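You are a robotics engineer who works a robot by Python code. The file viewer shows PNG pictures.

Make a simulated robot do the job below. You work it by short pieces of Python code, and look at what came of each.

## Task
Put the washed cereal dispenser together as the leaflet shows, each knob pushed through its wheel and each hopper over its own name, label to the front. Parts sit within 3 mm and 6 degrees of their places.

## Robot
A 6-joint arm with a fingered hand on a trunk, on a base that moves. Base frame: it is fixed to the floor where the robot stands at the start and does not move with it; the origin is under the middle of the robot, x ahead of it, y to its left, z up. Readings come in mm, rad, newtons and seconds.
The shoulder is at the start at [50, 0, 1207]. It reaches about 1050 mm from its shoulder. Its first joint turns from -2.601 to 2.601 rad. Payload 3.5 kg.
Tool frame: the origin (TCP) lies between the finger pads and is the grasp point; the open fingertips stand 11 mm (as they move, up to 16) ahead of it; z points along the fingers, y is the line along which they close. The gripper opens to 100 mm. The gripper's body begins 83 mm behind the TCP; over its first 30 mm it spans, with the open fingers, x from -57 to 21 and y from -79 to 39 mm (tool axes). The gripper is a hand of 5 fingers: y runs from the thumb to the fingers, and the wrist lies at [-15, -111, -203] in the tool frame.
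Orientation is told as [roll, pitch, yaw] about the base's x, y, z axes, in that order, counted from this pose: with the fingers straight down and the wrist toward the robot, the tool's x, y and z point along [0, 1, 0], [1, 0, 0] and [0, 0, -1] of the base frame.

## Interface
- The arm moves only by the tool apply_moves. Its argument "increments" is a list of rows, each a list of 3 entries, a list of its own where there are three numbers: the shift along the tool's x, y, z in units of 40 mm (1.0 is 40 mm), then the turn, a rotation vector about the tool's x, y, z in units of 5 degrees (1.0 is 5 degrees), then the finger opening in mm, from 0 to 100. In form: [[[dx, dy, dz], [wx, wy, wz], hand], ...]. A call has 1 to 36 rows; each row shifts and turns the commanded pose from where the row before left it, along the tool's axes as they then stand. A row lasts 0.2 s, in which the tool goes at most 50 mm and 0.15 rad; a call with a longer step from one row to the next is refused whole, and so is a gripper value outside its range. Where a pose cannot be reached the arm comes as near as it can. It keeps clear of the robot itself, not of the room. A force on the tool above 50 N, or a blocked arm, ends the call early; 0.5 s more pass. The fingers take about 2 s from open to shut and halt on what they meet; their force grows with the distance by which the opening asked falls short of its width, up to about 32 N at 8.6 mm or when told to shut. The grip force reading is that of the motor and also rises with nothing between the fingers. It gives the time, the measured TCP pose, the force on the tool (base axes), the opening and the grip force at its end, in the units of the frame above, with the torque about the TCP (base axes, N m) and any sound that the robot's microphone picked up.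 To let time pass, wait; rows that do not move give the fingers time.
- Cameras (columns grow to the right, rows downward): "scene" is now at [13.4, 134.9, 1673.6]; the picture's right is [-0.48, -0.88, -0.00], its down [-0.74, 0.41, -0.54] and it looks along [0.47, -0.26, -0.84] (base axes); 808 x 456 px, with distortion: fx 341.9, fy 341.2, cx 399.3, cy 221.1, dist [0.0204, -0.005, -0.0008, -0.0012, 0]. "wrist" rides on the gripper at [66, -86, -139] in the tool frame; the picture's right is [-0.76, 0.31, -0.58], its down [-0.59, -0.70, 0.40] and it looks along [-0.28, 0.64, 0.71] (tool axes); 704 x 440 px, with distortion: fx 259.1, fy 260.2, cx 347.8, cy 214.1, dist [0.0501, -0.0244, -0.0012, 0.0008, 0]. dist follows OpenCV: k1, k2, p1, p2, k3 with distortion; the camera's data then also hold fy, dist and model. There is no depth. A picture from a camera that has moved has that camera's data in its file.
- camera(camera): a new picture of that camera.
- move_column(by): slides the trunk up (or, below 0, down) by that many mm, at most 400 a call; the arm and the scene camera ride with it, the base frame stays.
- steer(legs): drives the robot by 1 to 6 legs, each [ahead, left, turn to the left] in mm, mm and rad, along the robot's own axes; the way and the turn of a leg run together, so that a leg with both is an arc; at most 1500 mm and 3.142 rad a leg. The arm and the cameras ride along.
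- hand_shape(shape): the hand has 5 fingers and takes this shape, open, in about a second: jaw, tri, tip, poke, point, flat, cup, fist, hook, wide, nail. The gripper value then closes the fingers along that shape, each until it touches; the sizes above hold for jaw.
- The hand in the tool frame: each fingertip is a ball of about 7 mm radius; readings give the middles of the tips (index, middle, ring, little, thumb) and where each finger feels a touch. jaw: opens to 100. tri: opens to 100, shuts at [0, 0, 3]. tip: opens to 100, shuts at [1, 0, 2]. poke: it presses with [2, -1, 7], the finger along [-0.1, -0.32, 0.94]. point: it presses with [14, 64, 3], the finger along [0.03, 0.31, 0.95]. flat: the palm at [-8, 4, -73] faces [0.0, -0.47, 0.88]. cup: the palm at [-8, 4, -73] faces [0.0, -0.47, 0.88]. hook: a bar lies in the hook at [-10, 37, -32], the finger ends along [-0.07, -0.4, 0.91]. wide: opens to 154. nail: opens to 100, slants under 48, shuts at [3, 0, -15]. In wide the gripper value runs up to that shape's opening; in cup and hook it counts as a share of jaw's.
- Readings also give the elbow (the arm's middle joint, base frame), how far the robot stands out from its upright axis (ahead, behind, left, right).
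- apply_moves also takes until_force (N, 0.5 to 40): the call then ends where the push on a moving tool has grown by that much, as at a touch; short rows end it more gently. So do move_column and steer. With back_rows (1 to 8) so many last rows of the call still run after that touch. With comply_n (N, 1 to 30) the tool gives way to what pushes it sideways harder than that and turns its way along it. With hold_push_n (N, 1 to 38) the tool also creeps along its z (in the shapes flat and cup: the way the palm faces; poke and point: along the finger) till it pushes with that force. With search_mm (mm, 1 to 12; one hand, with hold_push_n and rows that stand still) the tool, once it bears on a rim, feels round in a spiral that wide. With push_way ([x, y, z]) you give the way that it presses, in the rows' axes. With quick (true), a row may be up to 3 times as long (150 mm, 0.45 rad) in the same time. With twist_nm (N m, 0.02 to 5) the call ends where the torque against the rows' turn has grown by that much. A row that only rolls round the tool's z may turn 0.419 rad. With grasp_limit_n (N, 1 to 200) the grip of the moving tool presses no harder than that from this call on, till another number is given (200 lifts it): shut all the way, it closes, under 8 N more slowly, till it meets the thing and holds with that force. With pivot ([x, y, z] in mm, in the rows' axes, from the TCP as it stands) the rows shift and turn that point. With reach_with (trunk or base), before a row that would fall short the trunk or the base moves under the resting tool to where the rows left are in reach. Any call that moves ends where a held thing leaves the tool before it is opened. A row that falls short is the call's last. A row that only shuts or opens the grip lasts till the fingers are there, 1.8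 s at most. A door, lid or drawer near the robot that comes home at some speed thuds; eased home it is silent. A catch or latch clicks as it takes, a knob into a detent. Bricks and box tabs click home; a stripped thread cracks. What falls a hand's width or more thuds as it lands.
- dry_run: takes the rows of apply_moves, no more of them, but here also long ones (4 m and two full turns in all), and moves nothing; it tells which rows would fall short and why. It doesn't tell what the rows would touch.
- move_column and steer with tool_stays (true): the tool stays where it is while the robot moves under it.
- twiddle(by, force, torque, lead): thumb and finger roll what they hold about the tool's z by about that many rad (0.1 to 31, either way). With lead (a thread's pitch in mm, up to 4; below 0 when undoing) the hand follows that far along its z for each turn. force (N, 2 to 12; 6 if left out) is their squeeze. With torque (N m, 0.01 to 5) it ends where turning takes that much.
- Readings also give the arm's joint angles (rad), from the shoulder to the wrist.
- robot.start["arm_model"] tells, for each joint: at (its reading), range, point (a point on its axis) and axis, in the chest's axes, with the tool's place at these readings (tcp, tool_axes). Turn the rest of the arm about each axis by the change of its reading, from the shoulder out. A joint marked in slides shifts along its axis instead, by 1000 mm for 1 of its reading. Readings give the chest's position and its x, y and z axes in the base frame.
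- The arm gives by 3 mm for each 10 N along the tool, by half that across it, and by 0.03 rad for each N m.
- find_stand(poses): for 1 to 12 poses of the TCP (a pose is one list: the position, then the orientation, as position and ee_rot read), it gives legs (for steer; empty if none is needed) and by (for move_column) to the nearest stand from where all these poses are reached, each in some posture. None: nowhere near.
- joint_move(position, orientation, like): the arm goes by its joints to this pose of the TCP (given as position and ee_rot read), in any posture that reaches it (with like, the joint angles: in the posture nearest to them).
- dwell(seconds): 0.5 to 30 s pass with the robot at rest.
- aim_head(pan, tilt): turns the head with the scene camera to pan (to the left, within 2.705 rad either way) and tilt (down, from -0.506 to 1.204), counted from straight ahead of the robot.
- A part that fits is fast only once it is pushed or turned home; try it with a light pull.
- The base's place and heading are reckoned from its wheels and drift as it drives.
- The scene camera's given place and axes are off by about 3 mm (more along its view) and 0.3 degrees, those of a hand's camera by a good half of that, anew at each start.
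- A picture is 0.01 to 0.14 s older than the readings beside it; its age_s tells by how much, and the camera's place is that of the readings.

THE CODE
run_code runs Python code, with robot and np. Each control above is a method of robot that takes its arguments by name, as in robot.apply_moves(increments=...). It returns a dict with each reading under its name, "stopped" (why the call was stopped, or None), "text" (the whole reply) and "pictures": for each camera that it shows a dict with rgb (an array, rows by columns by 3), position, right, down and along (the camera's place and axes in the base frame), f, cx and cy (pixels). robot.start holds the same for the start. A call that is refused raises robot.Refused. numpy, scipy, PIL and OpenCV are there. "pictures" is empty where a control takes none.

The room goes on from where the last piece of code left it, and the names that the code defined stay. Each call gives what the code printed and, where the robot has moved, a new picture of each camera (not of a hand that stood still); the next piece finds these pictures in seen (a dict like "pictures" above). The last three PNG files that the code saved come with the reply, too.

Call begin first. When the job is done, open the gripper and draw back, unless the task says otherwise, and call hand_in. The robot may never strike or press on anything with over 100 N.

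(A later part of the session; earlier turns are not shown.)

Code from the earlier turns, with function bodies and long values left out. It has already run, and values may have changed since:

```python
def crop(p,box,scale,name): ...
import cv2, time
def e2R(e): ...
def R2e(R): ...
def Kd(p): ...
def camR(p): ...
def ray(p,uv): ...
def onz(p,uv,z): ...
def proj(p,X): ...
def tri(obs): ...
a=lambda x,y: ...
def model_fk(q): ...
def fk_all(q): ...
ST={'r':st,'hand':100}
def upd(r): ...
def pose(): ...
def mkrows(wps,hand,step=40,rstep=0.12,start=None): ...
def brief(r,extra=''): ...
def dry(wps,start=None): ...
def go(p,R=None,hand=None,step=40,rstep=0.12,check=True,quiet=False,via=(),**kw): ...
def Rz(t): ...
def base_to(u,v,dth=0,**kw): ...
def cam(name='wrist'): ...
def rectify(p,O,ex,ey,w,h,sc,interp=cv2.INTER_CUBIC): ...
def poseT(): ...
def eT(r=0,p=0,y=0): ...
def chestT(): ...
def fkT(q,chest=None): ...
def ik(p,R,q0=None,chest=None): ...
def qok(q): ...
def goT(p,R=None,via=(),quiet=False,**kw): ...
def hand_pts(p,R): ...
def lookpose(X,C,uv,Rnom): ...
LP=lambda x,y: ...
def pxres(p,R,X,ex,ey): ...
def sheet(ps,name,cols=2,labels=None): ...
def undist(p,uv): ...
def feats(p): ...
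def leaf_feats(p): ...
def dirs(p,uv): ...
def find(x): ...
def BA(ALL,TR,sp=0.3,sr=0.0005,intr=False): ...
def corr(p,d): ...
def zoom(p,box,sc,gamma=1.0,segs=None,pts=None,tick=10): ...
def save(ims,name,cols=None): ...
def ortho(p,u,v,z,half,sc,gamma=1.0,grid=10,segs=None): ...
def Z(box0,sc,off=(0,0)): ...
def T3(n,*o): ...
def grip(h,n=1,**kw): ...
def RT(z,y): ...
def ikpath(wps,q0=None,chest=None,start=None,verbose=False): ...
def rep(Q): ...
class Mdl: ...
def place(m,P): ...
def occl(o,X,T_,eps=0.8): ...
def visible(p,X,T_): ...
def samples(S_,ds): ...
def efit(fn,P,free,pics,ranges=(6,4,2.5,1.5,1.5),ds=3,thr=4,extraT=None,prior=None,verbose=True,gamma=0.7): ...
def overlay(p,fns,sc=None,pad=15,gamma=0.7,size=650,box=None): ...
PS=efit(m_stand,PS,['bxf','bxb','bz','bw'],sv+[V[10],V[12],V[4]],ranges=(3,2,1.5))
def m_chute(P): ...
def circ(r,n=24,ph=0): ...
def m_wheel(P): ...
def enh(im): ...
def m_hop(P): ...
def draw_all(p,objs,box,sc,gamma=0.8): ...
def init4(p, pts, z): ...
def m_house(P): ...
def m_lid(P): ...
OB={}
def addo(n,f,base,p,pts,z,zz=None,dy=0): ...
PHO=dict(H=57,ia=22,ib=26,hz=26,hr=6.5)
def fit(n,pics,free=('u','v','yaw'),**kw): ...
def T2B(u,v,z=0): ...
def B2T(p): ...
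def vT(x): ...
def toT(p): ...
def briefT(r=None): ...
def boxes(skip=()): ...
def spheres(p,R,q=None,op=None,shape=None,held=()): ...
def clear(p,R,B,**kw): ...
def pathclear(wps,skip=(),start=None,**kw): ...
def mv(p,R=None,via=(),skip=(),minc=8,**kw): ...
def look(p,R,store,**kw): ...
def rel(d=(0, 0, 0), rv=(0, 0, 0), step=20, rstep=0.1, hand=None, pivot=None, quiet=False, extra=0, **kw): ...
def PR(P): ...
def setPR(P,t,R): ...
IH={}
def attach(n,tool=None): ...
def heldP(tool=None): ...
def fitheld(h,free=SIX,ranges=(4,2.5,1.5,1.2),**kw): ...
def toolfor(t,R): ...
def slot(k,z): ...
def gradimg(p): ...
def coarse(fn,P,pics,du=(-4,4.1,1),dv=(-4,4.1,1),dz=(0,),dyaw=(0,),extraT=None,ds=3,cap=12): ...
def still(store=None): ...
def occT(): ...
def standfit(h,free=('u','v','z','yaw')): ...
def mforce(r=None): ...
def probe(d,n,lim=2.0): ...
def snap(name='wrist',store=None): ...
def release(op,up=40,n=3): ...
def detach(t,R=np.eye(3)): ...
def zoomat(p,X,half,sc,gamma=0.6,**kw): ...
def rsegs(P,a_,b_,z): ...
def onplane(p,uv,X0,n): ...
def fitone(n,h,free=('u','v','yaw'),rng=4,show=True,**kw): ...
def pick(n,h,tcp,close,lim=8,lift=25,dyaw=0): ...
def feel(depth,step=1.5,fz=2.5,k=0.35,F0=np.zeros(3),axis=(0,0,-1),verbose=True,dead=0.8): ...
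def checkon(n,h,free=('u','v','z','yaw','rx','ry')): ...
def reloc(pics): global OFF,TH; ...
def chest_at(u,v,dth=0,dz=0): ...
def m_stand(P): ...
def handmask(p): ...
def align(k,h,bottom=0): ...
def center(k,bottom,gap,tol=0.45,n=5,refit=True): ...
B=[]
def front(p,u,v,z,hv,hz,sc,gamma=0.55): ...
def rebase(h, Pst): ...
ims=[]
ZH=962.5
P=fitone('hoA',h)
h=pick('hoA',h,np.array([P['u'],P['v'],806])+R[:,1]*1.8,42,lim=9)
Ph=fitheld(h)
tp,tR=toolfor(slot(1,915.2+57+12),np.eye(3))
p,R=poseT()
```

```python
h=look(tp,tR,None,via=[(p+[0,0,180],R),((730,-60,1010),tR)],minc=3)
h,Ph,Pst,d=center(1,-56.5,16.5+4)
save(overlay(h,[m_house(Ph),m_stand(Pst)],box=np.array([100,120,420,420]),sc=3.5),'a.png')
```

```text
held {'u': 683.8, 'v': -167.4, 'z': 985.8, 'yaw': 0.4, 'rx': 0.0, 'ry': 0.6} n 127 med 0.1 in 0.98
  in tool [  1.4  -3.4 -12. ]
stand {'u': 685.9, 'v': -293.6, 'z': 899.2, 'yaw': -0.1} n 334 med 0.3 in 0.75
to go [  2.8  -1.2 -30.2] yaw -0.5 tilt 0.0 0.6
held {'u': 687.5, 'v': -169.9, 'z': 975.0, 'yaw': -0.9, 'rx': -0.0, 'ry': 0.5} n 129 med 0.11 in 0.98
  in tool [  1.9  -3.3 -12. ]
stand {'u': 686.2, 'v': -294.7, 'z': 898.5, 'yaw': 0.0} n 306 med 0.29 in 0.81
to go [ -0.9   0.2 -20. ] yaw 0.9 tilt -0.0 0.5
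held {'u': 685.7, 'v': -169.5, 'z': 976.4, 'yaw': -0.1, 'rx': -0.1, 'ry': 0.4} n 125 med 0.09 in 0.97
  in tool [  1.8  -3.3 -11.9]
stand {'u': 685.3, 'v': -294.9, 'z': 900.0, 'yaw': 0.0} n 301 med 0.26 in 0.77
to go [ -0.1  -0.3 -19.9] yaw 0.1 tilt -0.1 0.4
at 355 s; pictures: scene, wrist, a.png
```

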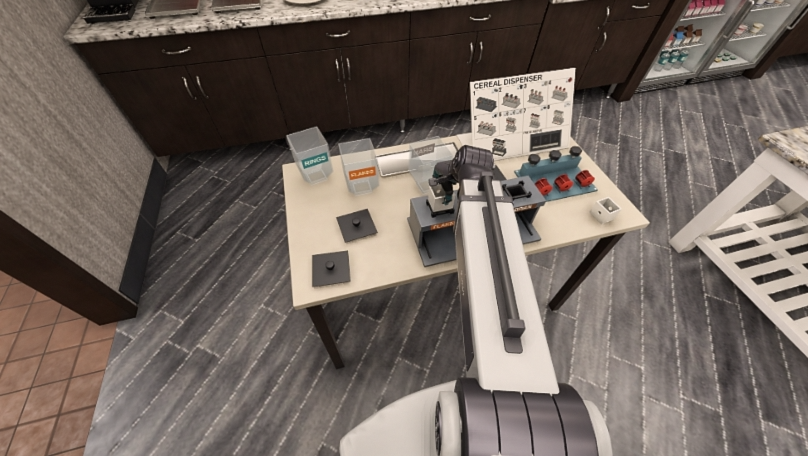

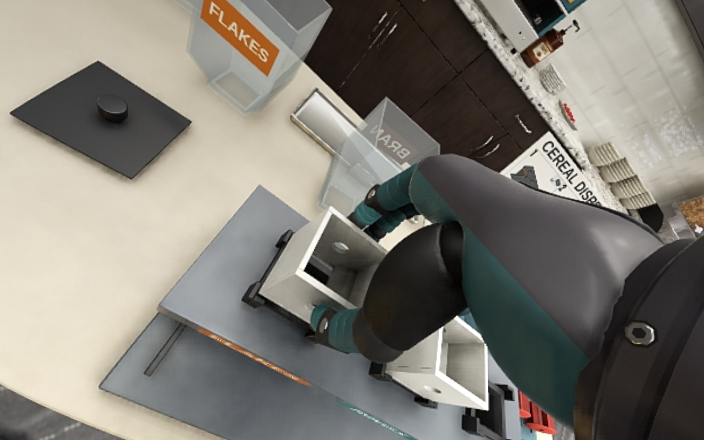

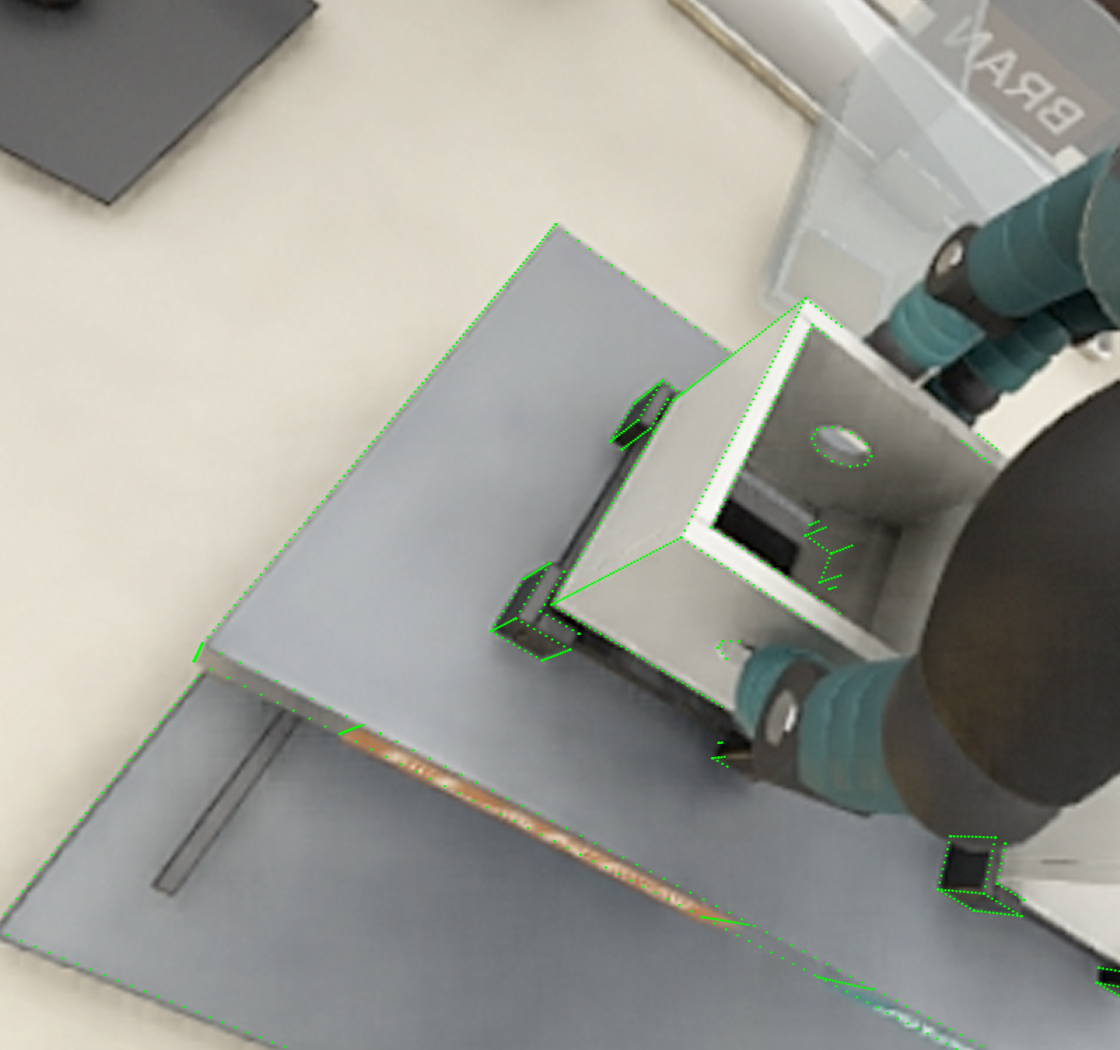

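```python
def seat_house(k):
    print(feel(17,step=1.3,fz=2.5,F0=np.array([0,0,-0.5])))
    h=still();fitheld(h);Ph,Pst,d,dy=align(k,h,-56.5)
    save(overlay(h,[m_house(Ph),m_stand(Pst)],box=np.array([200,170,420,390]),sc=4),'a.png')
    if -d[2]<9.5:
        rel((0,0,0.7),quiet=True);release(68);detach(slot(k,ZH));return True
    return False
ok=seat_house(1)
if ok:
    h=look((700,-270,1030),eT(0,0,0),None,via=[((688,-168,1030),poseT()[1])]);Q=checkon('hoA',h);checkon('hoB',h)
```

```text
1.3 [ 690.5 -170.3  964.2] F [ 0.3  0.1 -0.2] Tq [-0.    0.01 -0.01] op 45.7 
2.6 [ 689.7 -169.7  962. ] F [ 0.1  0.1 -0.1] Tq [0.   0.03 0.01] op 45.7 
3.9 [ 689.  -170.6  959.7] F [-0.1 -0.2  0.1] Tq [-0.    0.01  0.  ] op 45.7 
5.2 [ 690.4 -170.9  959.5] F [-0.1 -1.5  1.9] Tq [ 0.01  0.   -0.01] op 45.7 
6.5 [ 689.8 -170.5  956.3] F [ 0.7 -0.3  0.4] Tq [ 0.02 -0.04 -0.01] op 45.6 
7.8 [ 689.9 -170.3  956.4] F [ 0.5  0.1 -0.2] Tq [-0.02  0.01 -0.02] op 45.6 
9.1 [ 689.  -172.1  955.4] F [ 0.6 -0.2 -0.2] Tq [ 0.01 -0.02  0.  ] op 45.6 
10.4 [ 690.3 -171.7  954.1] F [ 0.  -0.2 -0.2] Tq [ 0.03 -0.01  0.02] op 45.6 
11.7 [ 690.4 -171.6  952.2] F [ 0.1 -0.2  0. ] Tq [ 0.   -0.02  0.02] op 45.7 
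13.0 [ 690.3 -171.5  951.7] F [-0.2 -0.6  3.2] Tq [ 0.02 -0.05  0.  ] op 45.8 
(13.000000000000002, False)
held {'u': 687.1, 'v': -169.7, 'z': 963.9, 'yaw': -0.3, 'rx': -0.1, 'ry': 0.1} n 125 med 0.1 in 0.98
  in tool [  1.7  -3.4 -12.3]
stand {'u': 686.0, 'v': -294.7, 'z': 899.4, 'yaw': -0.0} n 268 med 0.27 in 0.75
to go [-0.9  0.1 -7.9] yaw 0.3 tilt -0.1 0.1
T [ 690.7 -171.8  950.7] rpy [-0.7  0.9 -0.1] F [-0.6  0.5 -0.1] Tq [-0.03 -0.03 -0.02] op 67.8 gf 0.2 q [ 0.3   1.47  0.    0.04  0.22 -0.88 -0.4 ] 
    mean force: [-0.14, -0.16, 0.81]
stand {'u': 686.4, 'v': -294.1, 'z': 898.4, 'yaw': -0.1} n 472 med 0.32 in 0.72
hoA off [ 0.4  0.8  1.5 -0.3] tilt -0.2 -0.1
stand {'u': 686.4, 'v': -294.1, 'z': 898.4, 'yaw': -0.1} n 472 med 0.32 in 0.72
hoB off [ 0.1  0.4  1.5 -0.8] tilt -0.2 0.0
at 373 s; pictures: scene, wrist, a.png
```

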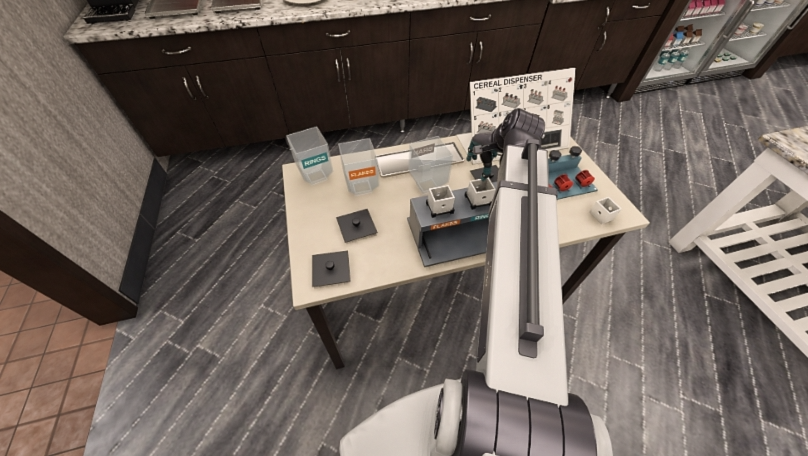

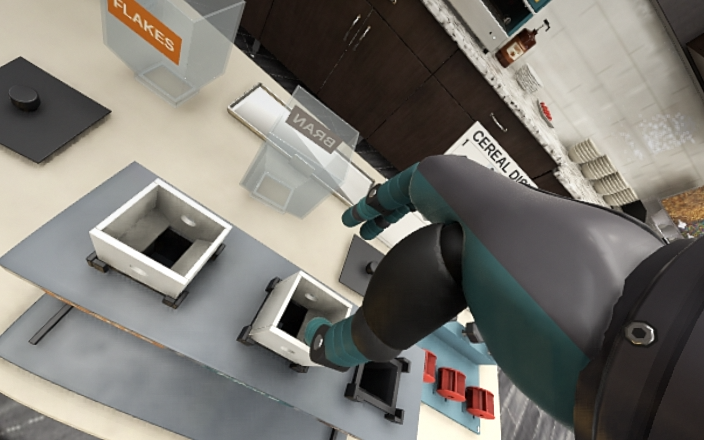

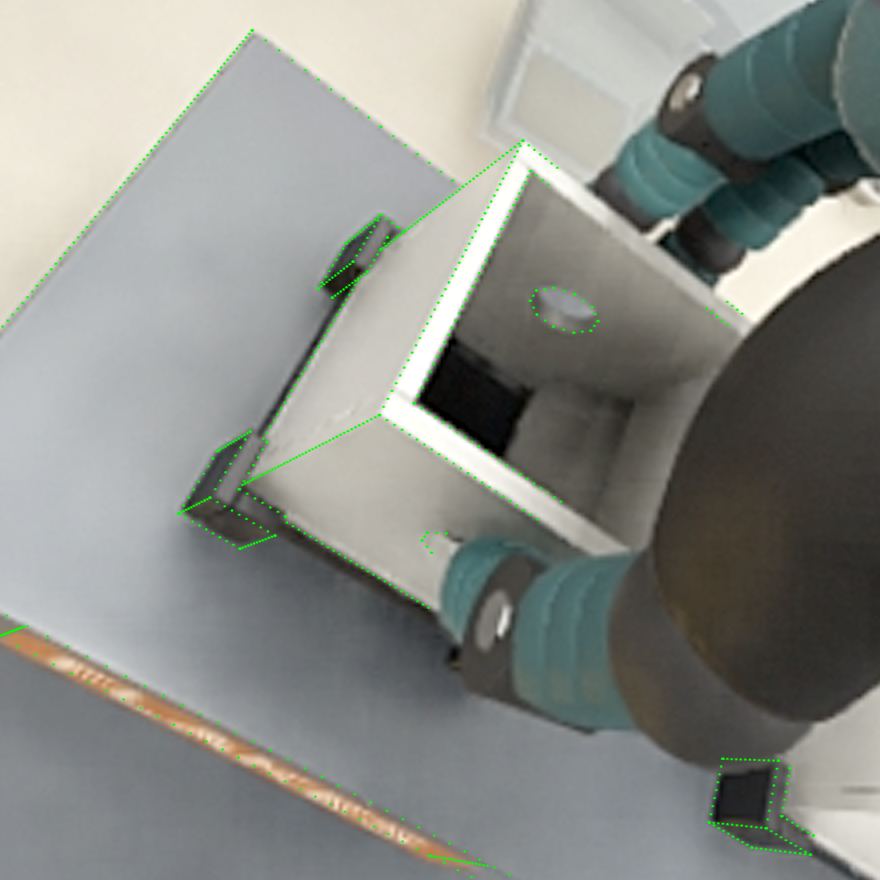

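```python
ZH=963.6
for n in ('hoA','hoB'): OB[n][1]['z']=ZH
PHO['H']=56.5
mv((730,-100,1060),eT())
base_to(30,-430)
A=[];look((720,-420,1030),eT(0,0,0),A);look((700,-520,1030),eT(0,0,30),A);reloc(A)
P=OB['hoC'][1];P.update(PHO,z=815.8);R=eT(0,0,P['yaw']-180)
h=look((P['u'],P['v'],845),R,None,via=[((P['u']+30,P['v']+30,980),R)]);P=fitone('hoC',h)
h=pick('hoC',h,np.array([P['u'],P['v'],806])+R[:,1]*2.2,42,lim=9)
Ph=fitheld(h);save(overlay(h,m_house(Ph),pad=30),'a.png')
```

```text
T [ 729.   -99.2 1062. ] rpy [-0.1  0.   0.2] F [ 0.2  0.  -0.2] Tq [-0.02  0.01 -0.01] op 67.5 gf 0.0 q [ 0.16  1.68  0.    0.06  0.12 -1.04 -0.2 ] 
base [  32.67 -423.95    0.  ] -0.38434406417905465 None
{'u': 689.1, 'v': -292.5, 'yaw': -0.2} n 925 med 0.4 in 0.67
reloc 2.9 1.0 -0.21
hoC {'u': 618.7, 'v': -748.7, 'yaw': 98.6} n 161 med 0.16 in 0.97
tool [ 618.8 -751.4  805.3]
T [ 618.8 -750.2  805.4] rpy [ -0.4   0.1 -81.2] F [1.2 0.1 0.2] Tq [ 0.03 -0.    0.03] op 44.7 gf 8.6 q [ 0.4   1.23  0.    0.11 -0.67 -0.97  1.33] 
    mean force: [-0.07, -0.08, -0.01]
    touch: [[9.6, 23.9, 3.9], [-9.5, 23.3, 4.3], -, -, [0.0, -27.5, 2.4]]
T [ 618.8 -749.5  829.8] rpy [ -0.4   0.1 -81.2] F [ 0.6  1.  -0.7] Tq [ 0.01 -0.01  0.  ] op 44.6 gf 8.7 q [ 0.39  1.26  0.    0.1  -0.66 -1.    1.31] 
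    touch: [[9.1, 24.0, 4.1], [-10.2, 24.5, 4.0], -, -, [0.2, -28.0, 2.9]]
held {'u': 618.6, 'v': -746.6, 'z': 840.2, 'yaw': 98.4, 'rx': 0.3, 'ry': 0.5} n 116 med 0.13 in 0.97
  in tool [  0.2  -3.2 -10.9]
at 393 s; pictures: scene, wrist, a.png
```

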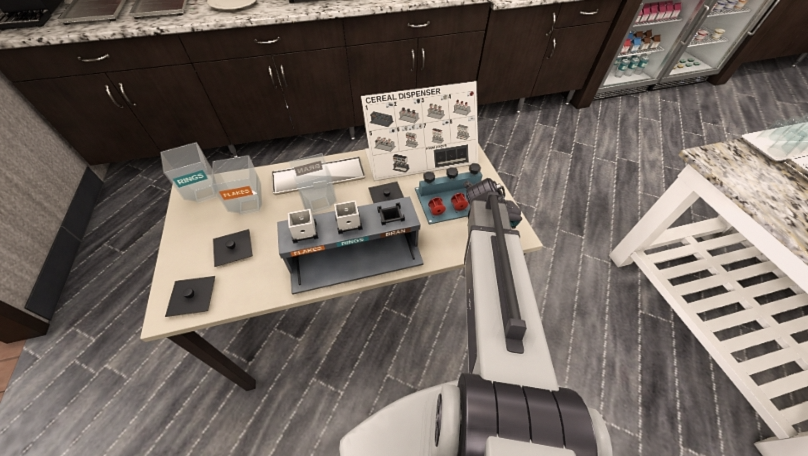

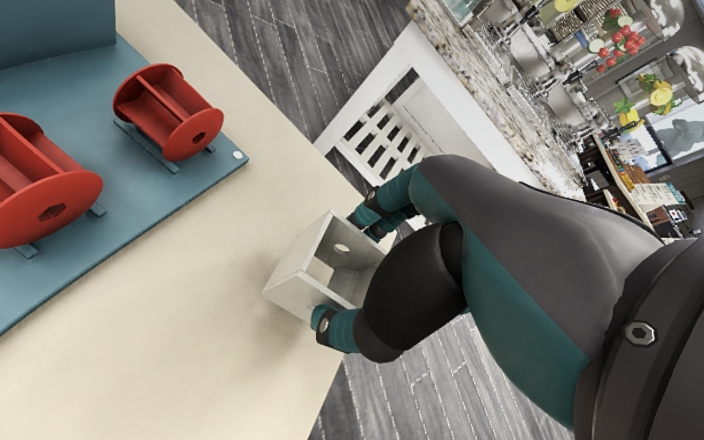

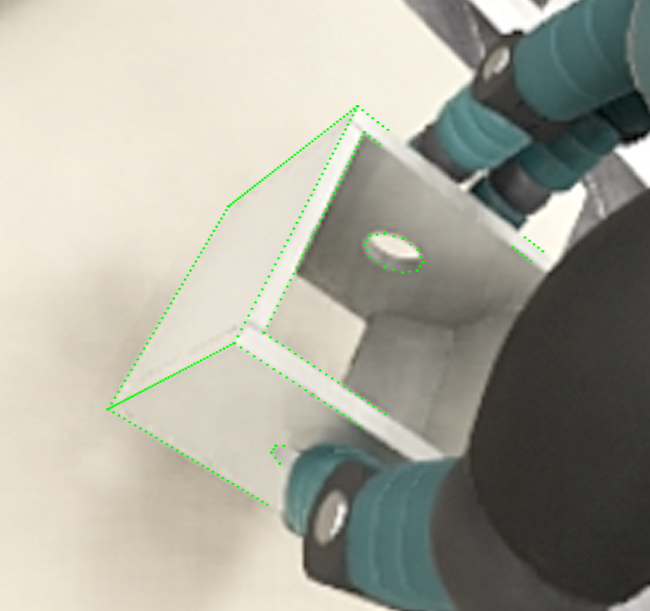

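```python
WV=[h]
IH['R']=IH['R']@Rz(np.pi)
ST['held']=[(tuple(IH['t']+IH['R']@np.array([x,y,z])),16) for x in (-13,13) for y in (-17,17) for z in (-14,-44)]
tp,tR=toolfor(slot(-1,915.2+57+12),np.eye(3));p,R=poseT();print(np.degrees(R2e(tR)),ik(tp,tR))
h=look(tp,tR,None,via=[(p+[20,0,180],R),((700,-560,1010),tR)],minc=3)
h,Ph,Pst,d=center(-1,-56.5,16.5+4)
save(overlay(h,[m_house(Ph),m_stand(Pst)],box=np.array([100,120,420,420]),sc=3.5),'b.png')
if np.abs(d[:2]).max()<0.8: ok=seat_house(-1)
```

```text
[-0.1   0.53  0.31] [ 0.01  1.51  0.    0.02  0.01 -0.87 -0.02]
held {'u': 687.2, 'v': -419.6, 'z': 986.5, 'yaw': -0.1, 'rx': 1.2, 'ry': -0.2} n 127 med 0.09 in 0.99
  in tool [  0.6  -3.4 -11.1]
stand {'u': 684.9, 'v': -294.1, 'z': 898.5, 'yaw': -0.1} n 326 med 0.42 in 0.68
to go [ -2.7  -0.6 -31.5] yaw 0.1 tilt 1.2 -0.2
held {'u': 685.4, 'v': -419.9, 'z': 975.1, 'yaw': 0.3, 'rx': 0.4, 'ry': 0.1} n 128 med 0.09 in 0.99
  in tool [  0.   -3.2 -11. ]
stand {'u': 684.0, 'v': -294.1, 'z': 898.7, 'yaw': -0.0} n 309 med 0.43 in 0.66
to go [ -1.4   0.4 -20. ] yaw -0.4 tilt 0.4 0.1
held {'u': 684.9, 'v': -418.7, 'z': 975.7, 'yaw': 0.1, 'rx': 0.4, 'ry': -0.0} n 129 med 0.09 in 0.98
  in tool [  0.   -3.2 -11.1]
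stand {'u': 685.2, 'v': -293.5, 'z': 899.3, 'yaw': -0.2} n 303 med 0.4 in 0.71
to go [ -0.1  -0.2 -19.9] yaw -0.3 tilt 0.4 -0.0
1.3 [ 686.8 -420.   962.7] F [-0.2 -0.  -0.1] Tq [ 0.01  0.04 -0.03] op 46.0 
2.6 [ 687.3 -417.3  962.4] F [-0.2  0.1 -0.1] Tq [-0.    0.02  0.03] op 46.0 
3.9 [ 687.1 -419.9  961.5] F [1.1 0.2 1.4] Tq [-0.04 -0.03 -0.01] op 46.0 
5.2 [ 687.9 -419.6  959.6] F [ 0.4 -1.   0.4] Tq [ 0.01 -0.04 -0.04] op 46.0 
6.5 [ 688.7 -419.3  958.2] F [-0.2 -0.2 -0.1] Tq [-0.05 -0.02  0.01] op 46.3 
7.8 [ 687.4 -419.6  957.8] F [-0.  -0.3  0.1] Tq [ 0.01 -0.03  0.03] op 46.3 
9.1 [ 687.5 -419.8  956.2] F [ 0.1 -0.6  0. ] Tq [-0.02  0.04  0.05] op 46.3 
10.4 [ 688.2 -418.   954.5] F [ 0.1 -0.5 -0.1] Tq [-0.02  0.06  0.  ] op 46.3 
11.7 [ 687.7 -419.2  954. ] F [ 1.6 -0.6  2.1] Tq [0.01 0.02 0.05] op 45.8 
13.0 [ 688.  -419.   953.9] F [ 0.2 -1.2  2.9] Tq [-0.    0.02  0.08] op 46.0 
(13.000000000000002, False)
held {'u': 684.6, 'v': -419.6, 'z': 964.7, 'yaw': 0.0, 'rx': -0.1, 'ry': -0.1} n 122 med 0.1 in 0.95
  in tool [ -0.   -3.1 -11.4]
stand {'u': 684.9, 'v': -295.0, 'z': 899.7, 'yaw': -0.2} n 298 med 0.42 in 0.66
to go [-0.3 -0.3 -8.5] yaw -0.2 tilt -0.1 -0.1
T [ 688.  -419.4  952.7] rpy [-0.9  0.5 -0.4] F [-0.2 -0.6 -0.2] Tq [ 0.04 -0.   -0.01] op 67.0 gf 0.0 q [ 0.    1.47  0.    0.02 -0.02 -0.83  0.  ] 
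    mean force: [0.13, -0.28, 0.82]
at 417 s; pictures: scene, wrist, b.png, a.png
```

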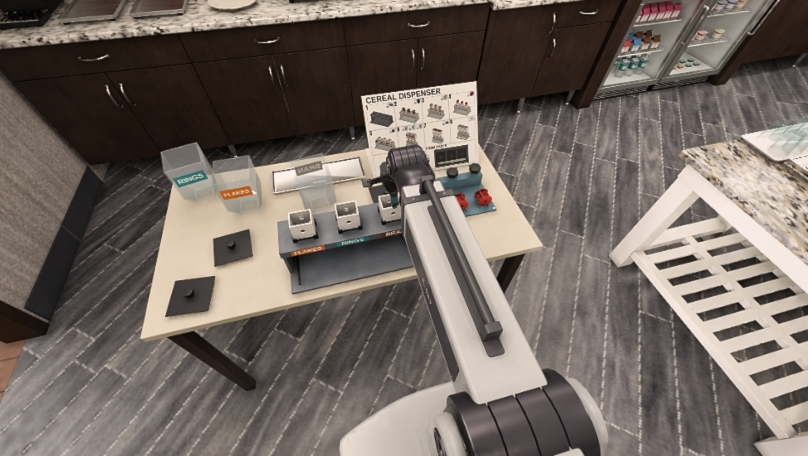

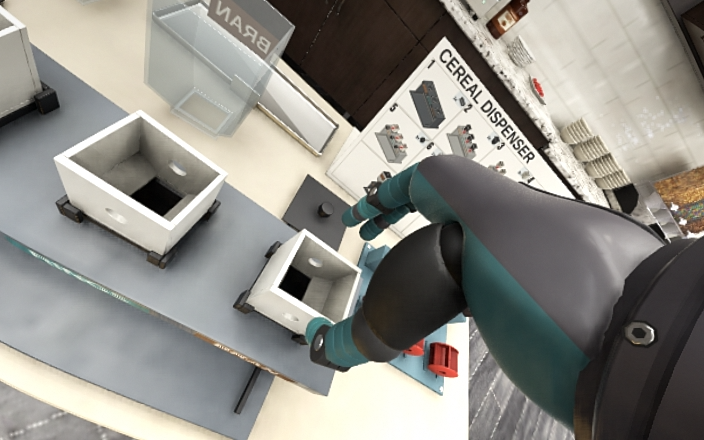

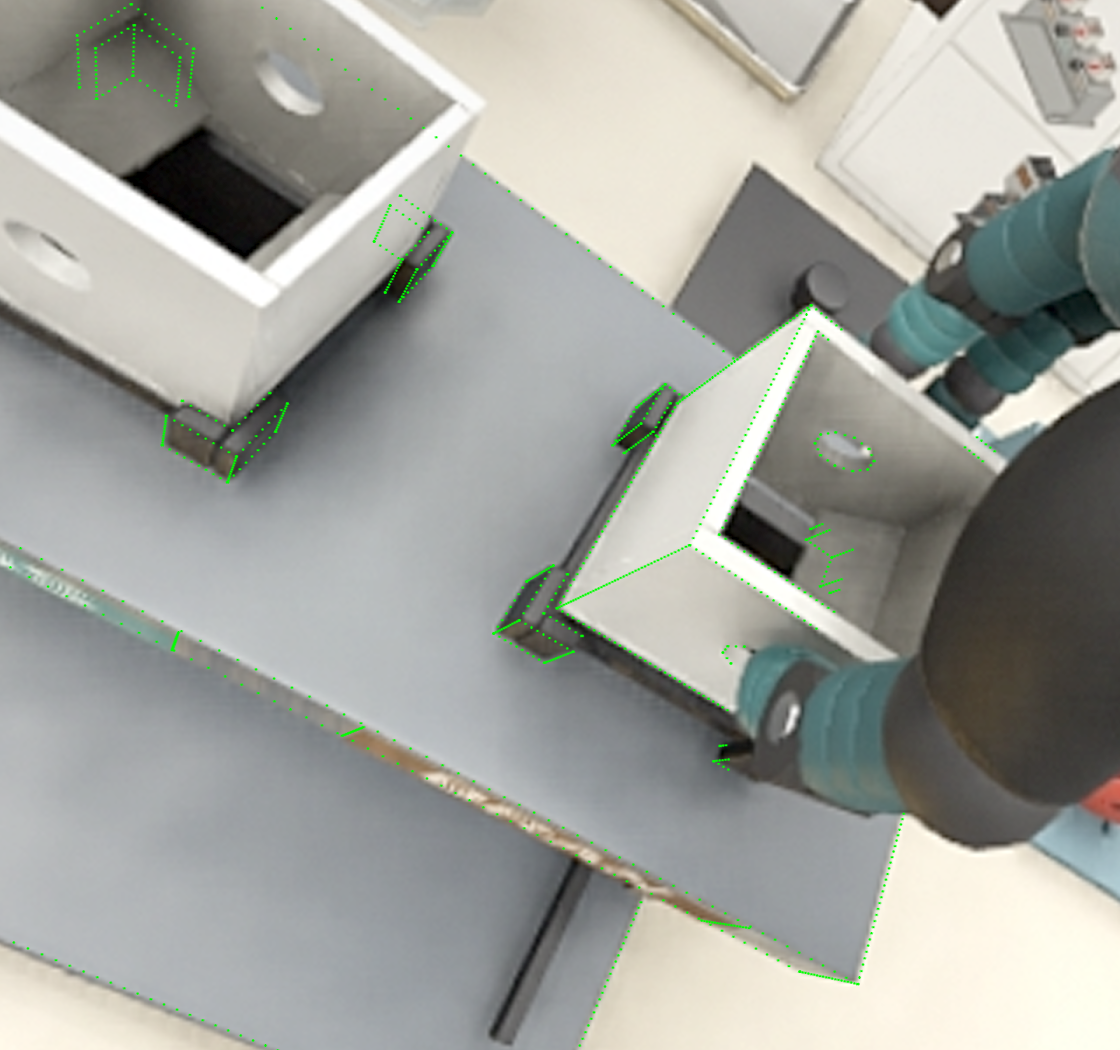

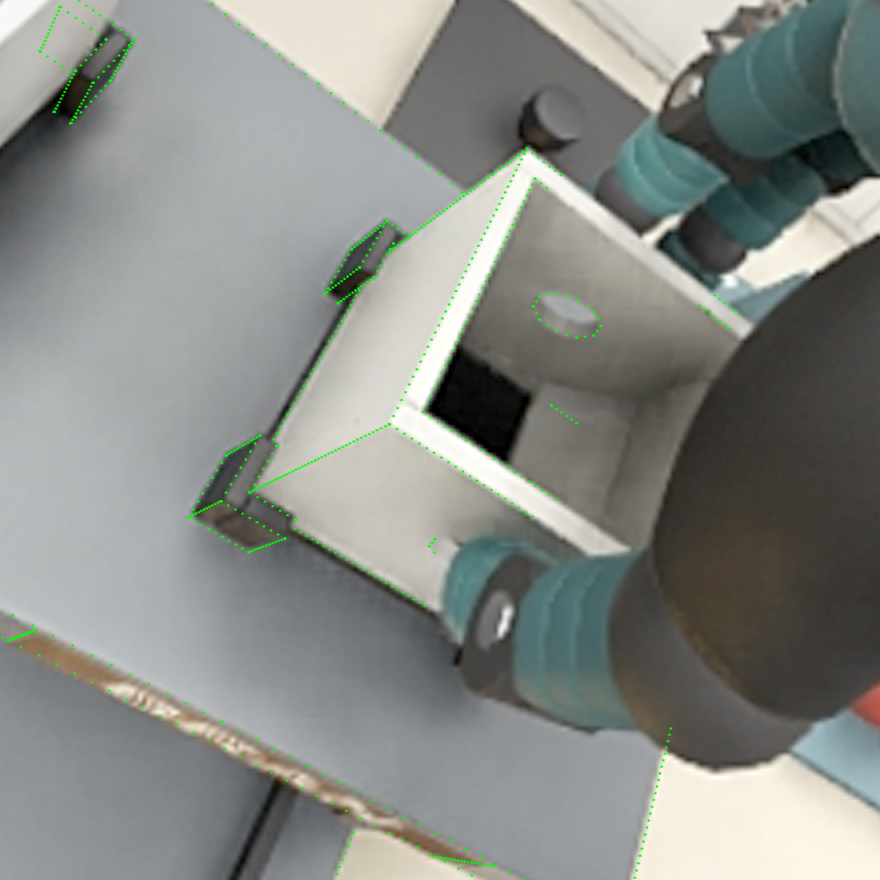

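```python
upd(robot.hand_shape(shape='tip'));grip(20,2)
R=eT(0,-8,42)
h=look((635,-560,795),R,None,via=[((686,-420,1030),eT()),((660,-580,1000),R)])
Pst=standfit(h);hb=rebase(h,Pst)
save([front(hb,PS['u']-26,PS['v']-125,925,40,42,9),zoomat(h,slot(-1,915),45,8.4)],'a.png')
WV.append(h)
```

```text
stand {'u': 686.8, 'v': -294.4, 'z': 899.3, 'yaw': -0.2} n 185 med 0.26 in 0.85
at 424 s; pictures: scene, wrist, a.png
```

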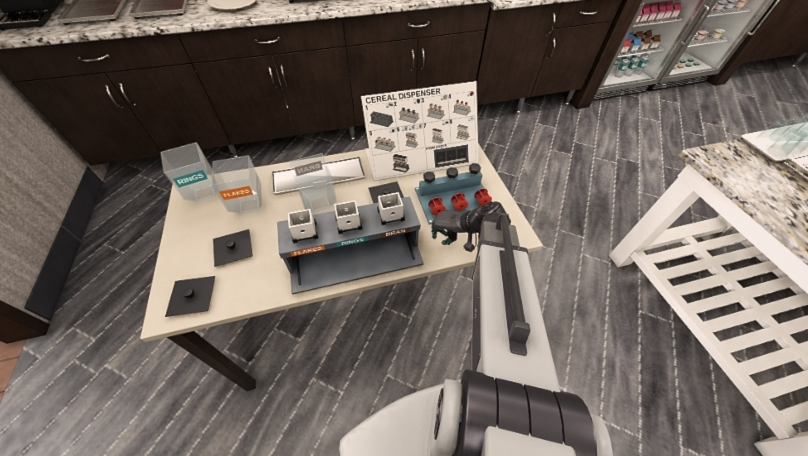

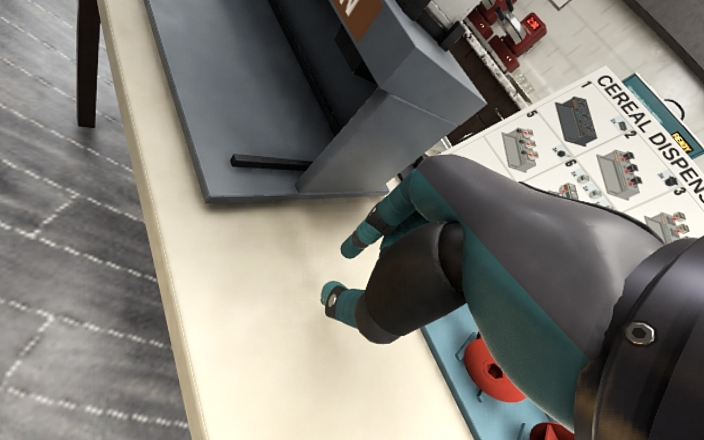

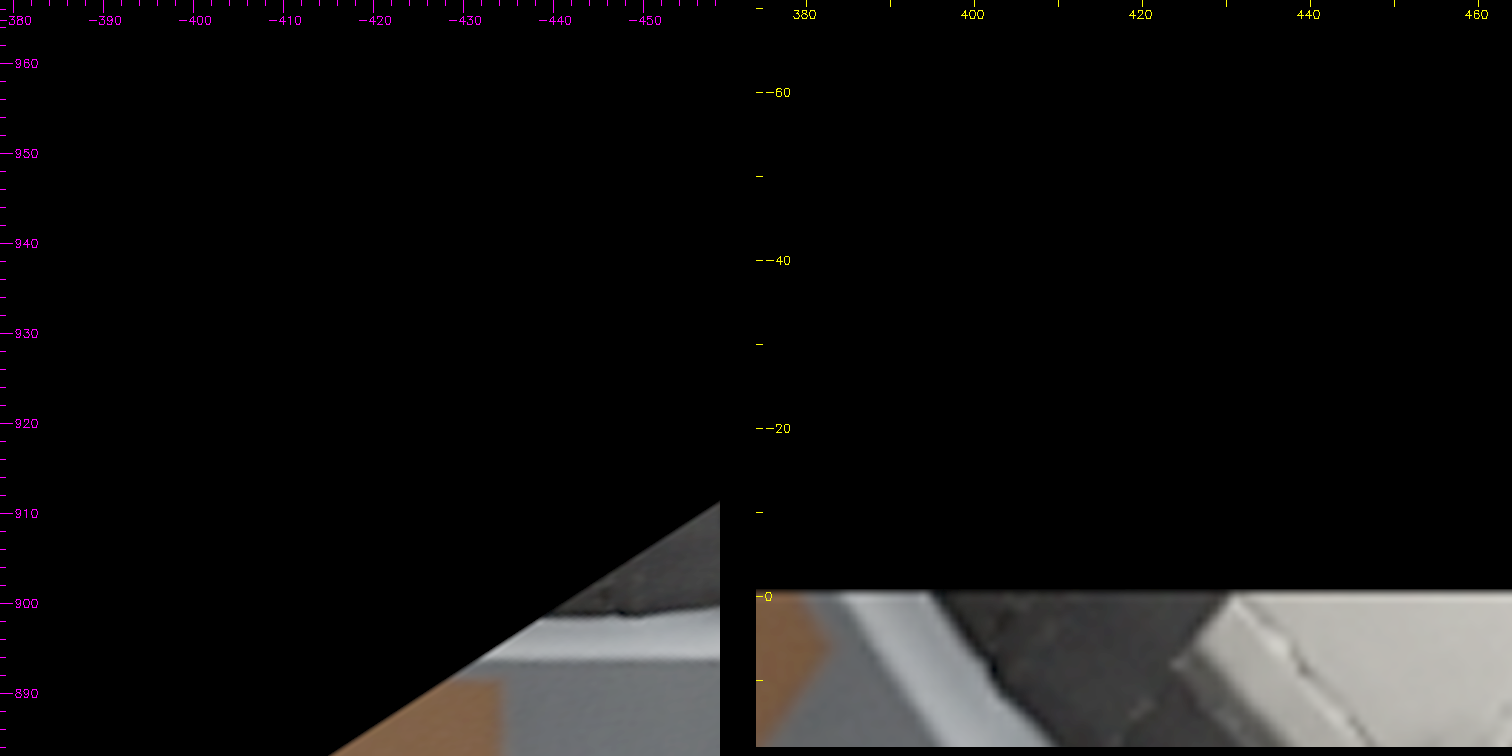

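```python
print(hb['position'])
R=eT(0,-22,52)
h=look((665,-560,822),R,None)
Pst=standfit(h);hb=rebase(h,Pst);print(hb['position'])
side=rectify(hb,(PS['u']-40,PS['v']-155,967),(1,0,0),(0,0,-1),80,84,9);side=(255*(side/255.)**0.5).astype(np.uint8)
for zz in range(886,966,2): cv2.line(side,(0,int((967-zz)*9)),(12 if zz%10==0 else 5,int((967-zz)*9)),(255,0,255),1)
save([front(hb,PS['u']-26,PS['v']-125,925,40,42,9,0.5),side],'a.png')
WV.append(h)
```

```text
[ 516.42 -581.4   916.6 ]
stand {'u': 686.2, 'v': -293.2, 'z': 897.4, 'yaw': 0.1} n 307 med 0.28 in 0.79
[ 529.11 -618.67  916.4 ]
at 427 s; pictures: scene, wrist, a.png
```

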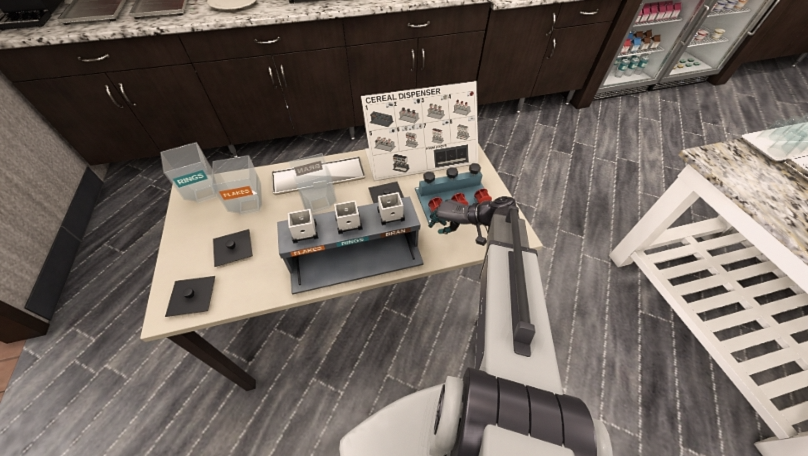

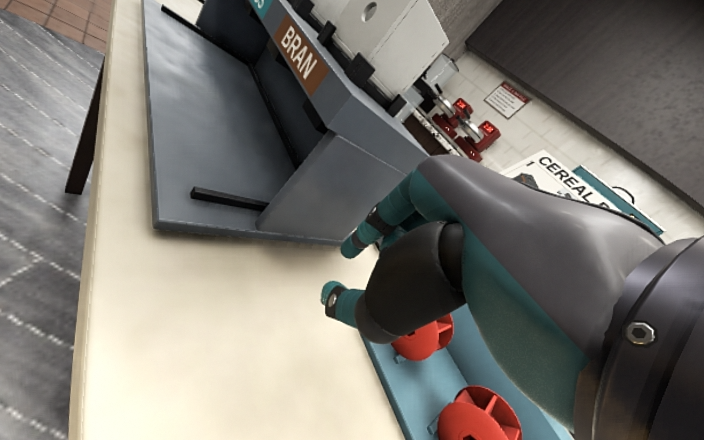

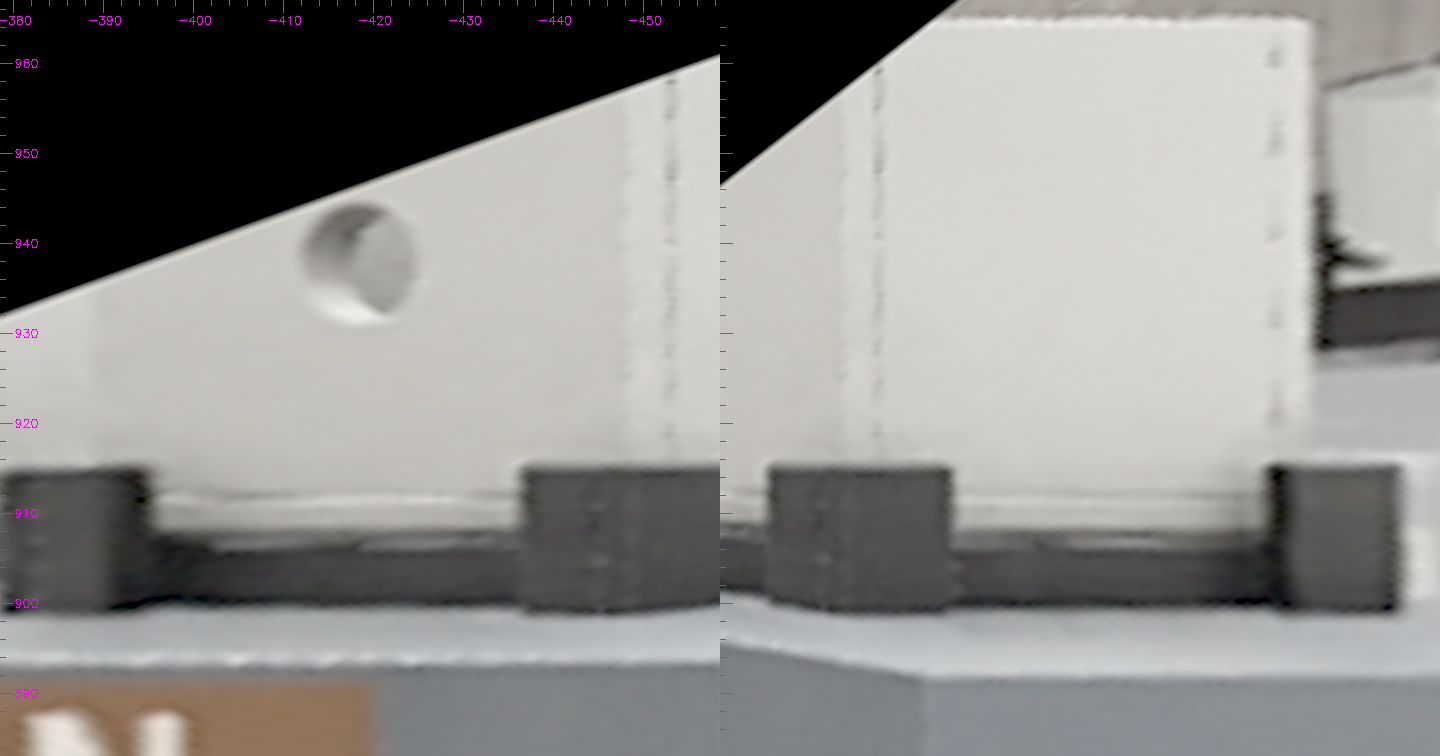

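```python
ZH=964
for n in ('hoA','hoB','hoC'): OB[n][1]['z']=ZH
WV=[]
look((690,-680,835),eT(0,-20,0),WV,via=[((650,-620,850),eT(0,-20,25))]);look((690,-770,835),eT(0,-20,0),WV);look((690,-850,835),eT(0,-20,0),WV)
look((770,-800,870),eT(0,0,0),WV);look((780,-720,870),eT(0,0,0),WV);look((780,-650,870),eT(0,0,0),WV)
sheet(WV,'a.png',2)
```

```text
at 436 s; pictures: scene, wrist, a.png
```

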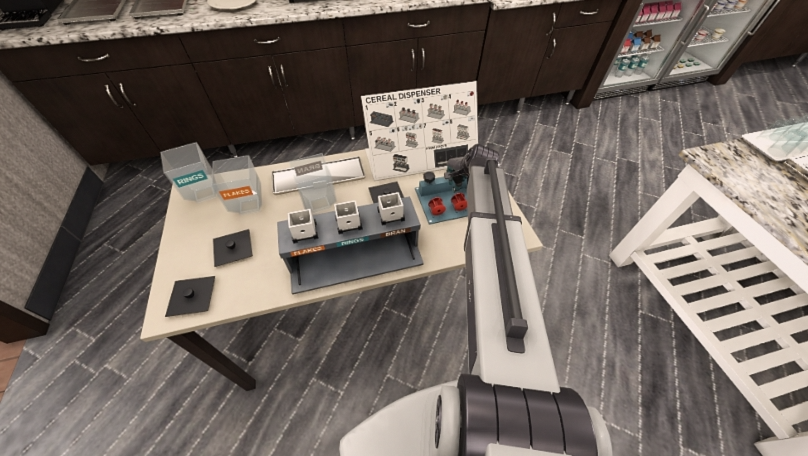

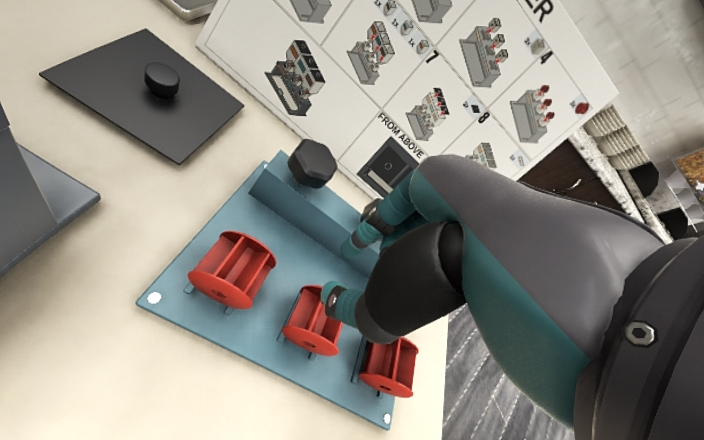

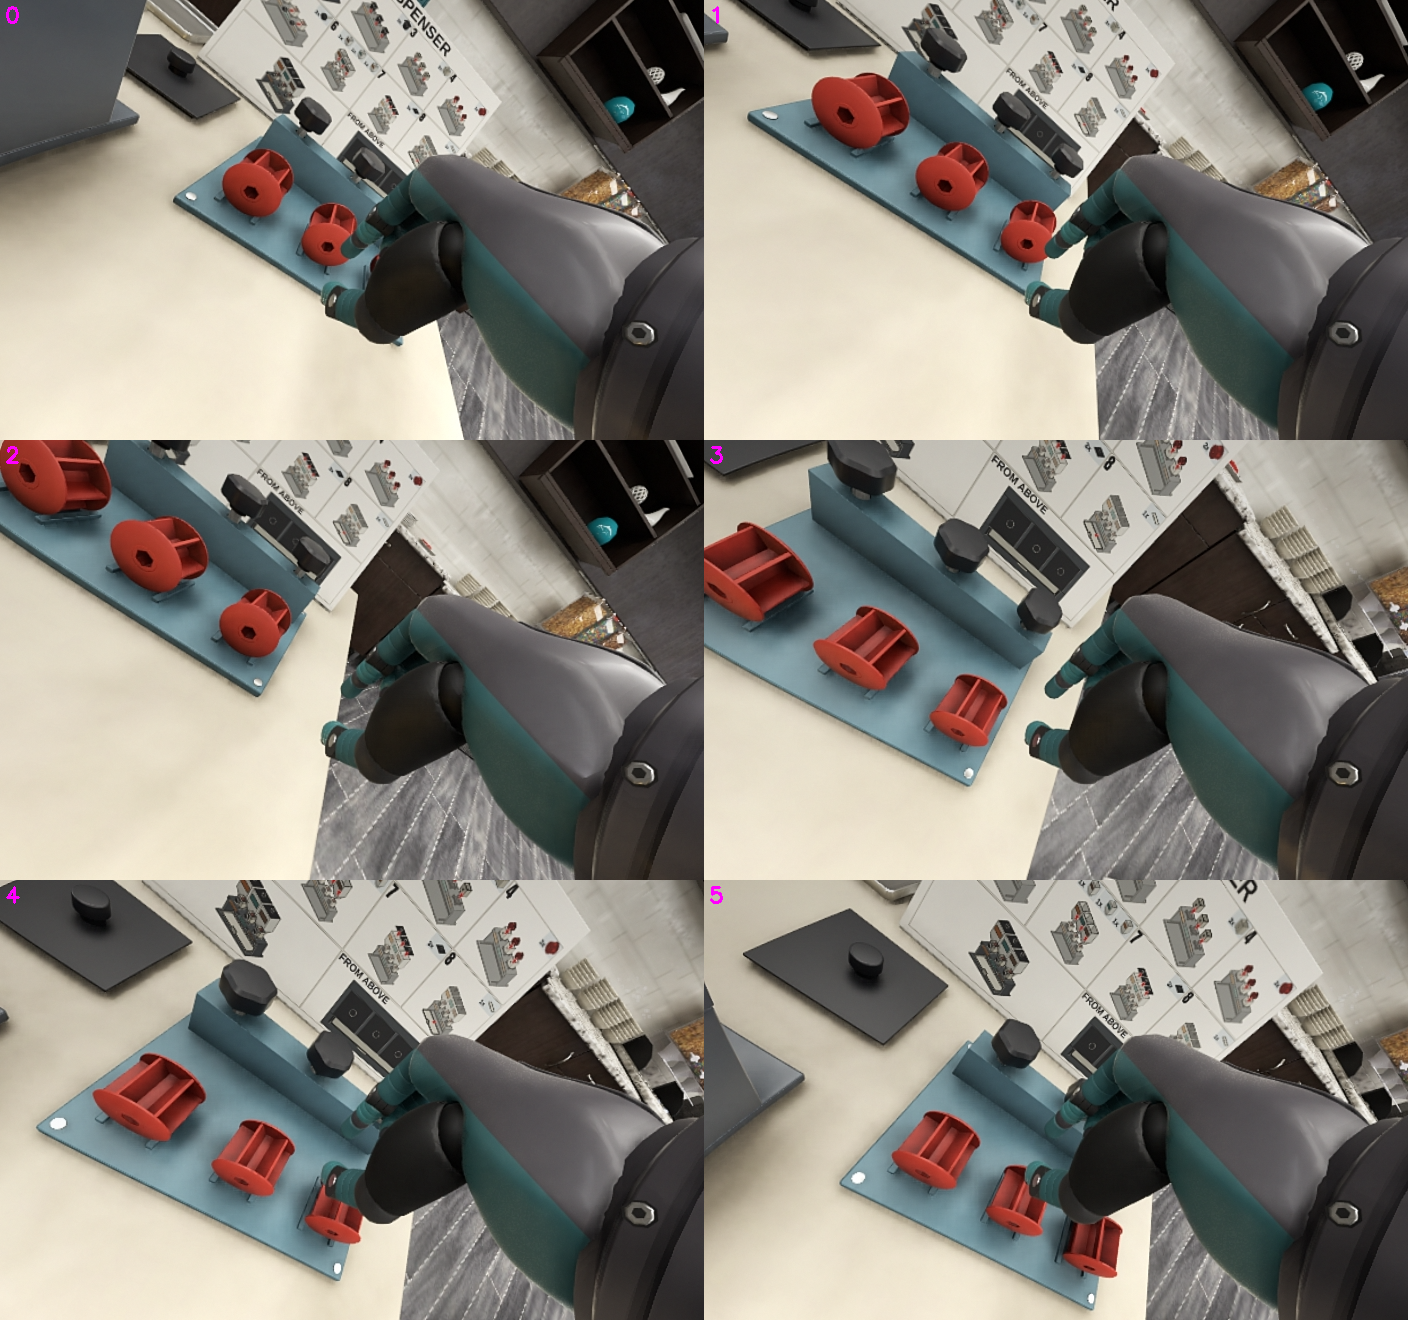

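```python
def m_wheel(P):
    m=Mdl();L=P['L']/2;t=P['dt'];ph=np.radians(P['ph'])
    for sg in (-1,1):
        A_=[(sg*L,y,z) for y,z in circ(P['r'])];B_=[(sg*(L-t),y,z) for y,z in circ(P['r'])];m.cap(A_);m.cap(B_);m.walls(A_,B_,False);m.loop(A_)
        if P.get('inner',1): m.loop(B_)
        m.loop([(sg*(L+0.05),y,z) for y,z in circ(P['hr'],6,ph+np.radians(P['hph']))])
    for k in range(6):
        a_=ph+k*np.pi/3;d=np.array([0,np.cos(a_),np.sin(a_)]);n=np.array([0,-np.sin(a_),np.cos(a_)])*P['vt']/2;e=np.array([L-t,0,0])
        for sg in (-1,1):
            m.S.append((d*P['vr']+sg*n-e,d*P['vr']+sg*n+e));m.quad(d*P['vr']+sg*n-e,d*P['vr']+sg*n+e,sg*n+e,sg*n-e)
    return place(m,P)
for n in ('w1','w2','w3'):
    P=dict(OB[n][1],L=40,dt=2,r=25,vt=2.3,vr=24,hr=6.3,hph=0,u=770.5,z=792);P=coarse(m_wheel,P,WV,(-4,4.1,1),(-4,4.1,1),(-1,0,1));OB[n]=(m_wheel,P)
    fit(n,WV,('u','v','z','yaw','ph','r','vr'),ranges=(2.5,1.5,1.2),ds=2)
ims=[]
for n,i in (('w1',1),('w2',2),('w3',2),('w1',0),('w2',1),('w3',1)):
    P=efit(m_wheel,OB[n][1],['u','v','z','ph'],[WV[i]],ranges=(1.5,1.2),ds=2);ims.append(front(WV[i],P['u']-20,P['v'],P['z'],28,28,9,0.7))
save(ims,'a.png',3)
save([overlay(WV[i],m_wheel(OB[n][1]),size=500,pad=5) for n,i in (('w1',1),('w1',5),('w2',3),('w2',4),('w3',2),('w3',3))],'b.png',3)
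```

```text
w1 {'u': 771.2, 'v': -600.8, 'z': 791.8, 'yaw': 1.0, 'ph': 3.2, 'r': 25.1, 'vr': 24.1} n 1242 med 0.51 in 0.58
w2 {'u': 771.9, 'v': -683.2, 'z': 791.2, 'yaw': 0.1, 'ph': -2.9, 'r': 25.0, 'vr': 24.6} n 1404 med 0.46 in 0.59
w3 {'u': 770.3, 'v': -764.1, 'z': 791.9, 'yaw': 0.4, 'ph': -1.3, 'r': 25.5, 'vr': 24.9} n 578 med 0.48 in 0.57
{'u': 772.9, 'v': -600.6, 'z': 791.5, 'ph': 2.5} n 287 med 0.33 in 0.71
{'u': 772.4, 'v': -682.9, 'z': 790.8, 'ph': -2.9} n 283 med 0.31 in 0.73
{'u': 774.1, 'v': -764.7, 'z': 790.0, 'ph': -4.7} n 114 med 0.43 in 0.57
{'u': 772.6, 'v': -601.0, 'z': 790.7, 'ph': 2.8} n 281 med 0.31 in 0.77
{'u': 772.2, 'v': -683.6, 'z': 791.8, 'ph': -3.4} n 298 med 0.33 in 0.7
{'u': 763.3, 'v': -762.9, 'z': 796.1, 'ph': -2.9} n 116 med 0.47 in 0.61
at 436 s; pictures: a.png, b.png
```

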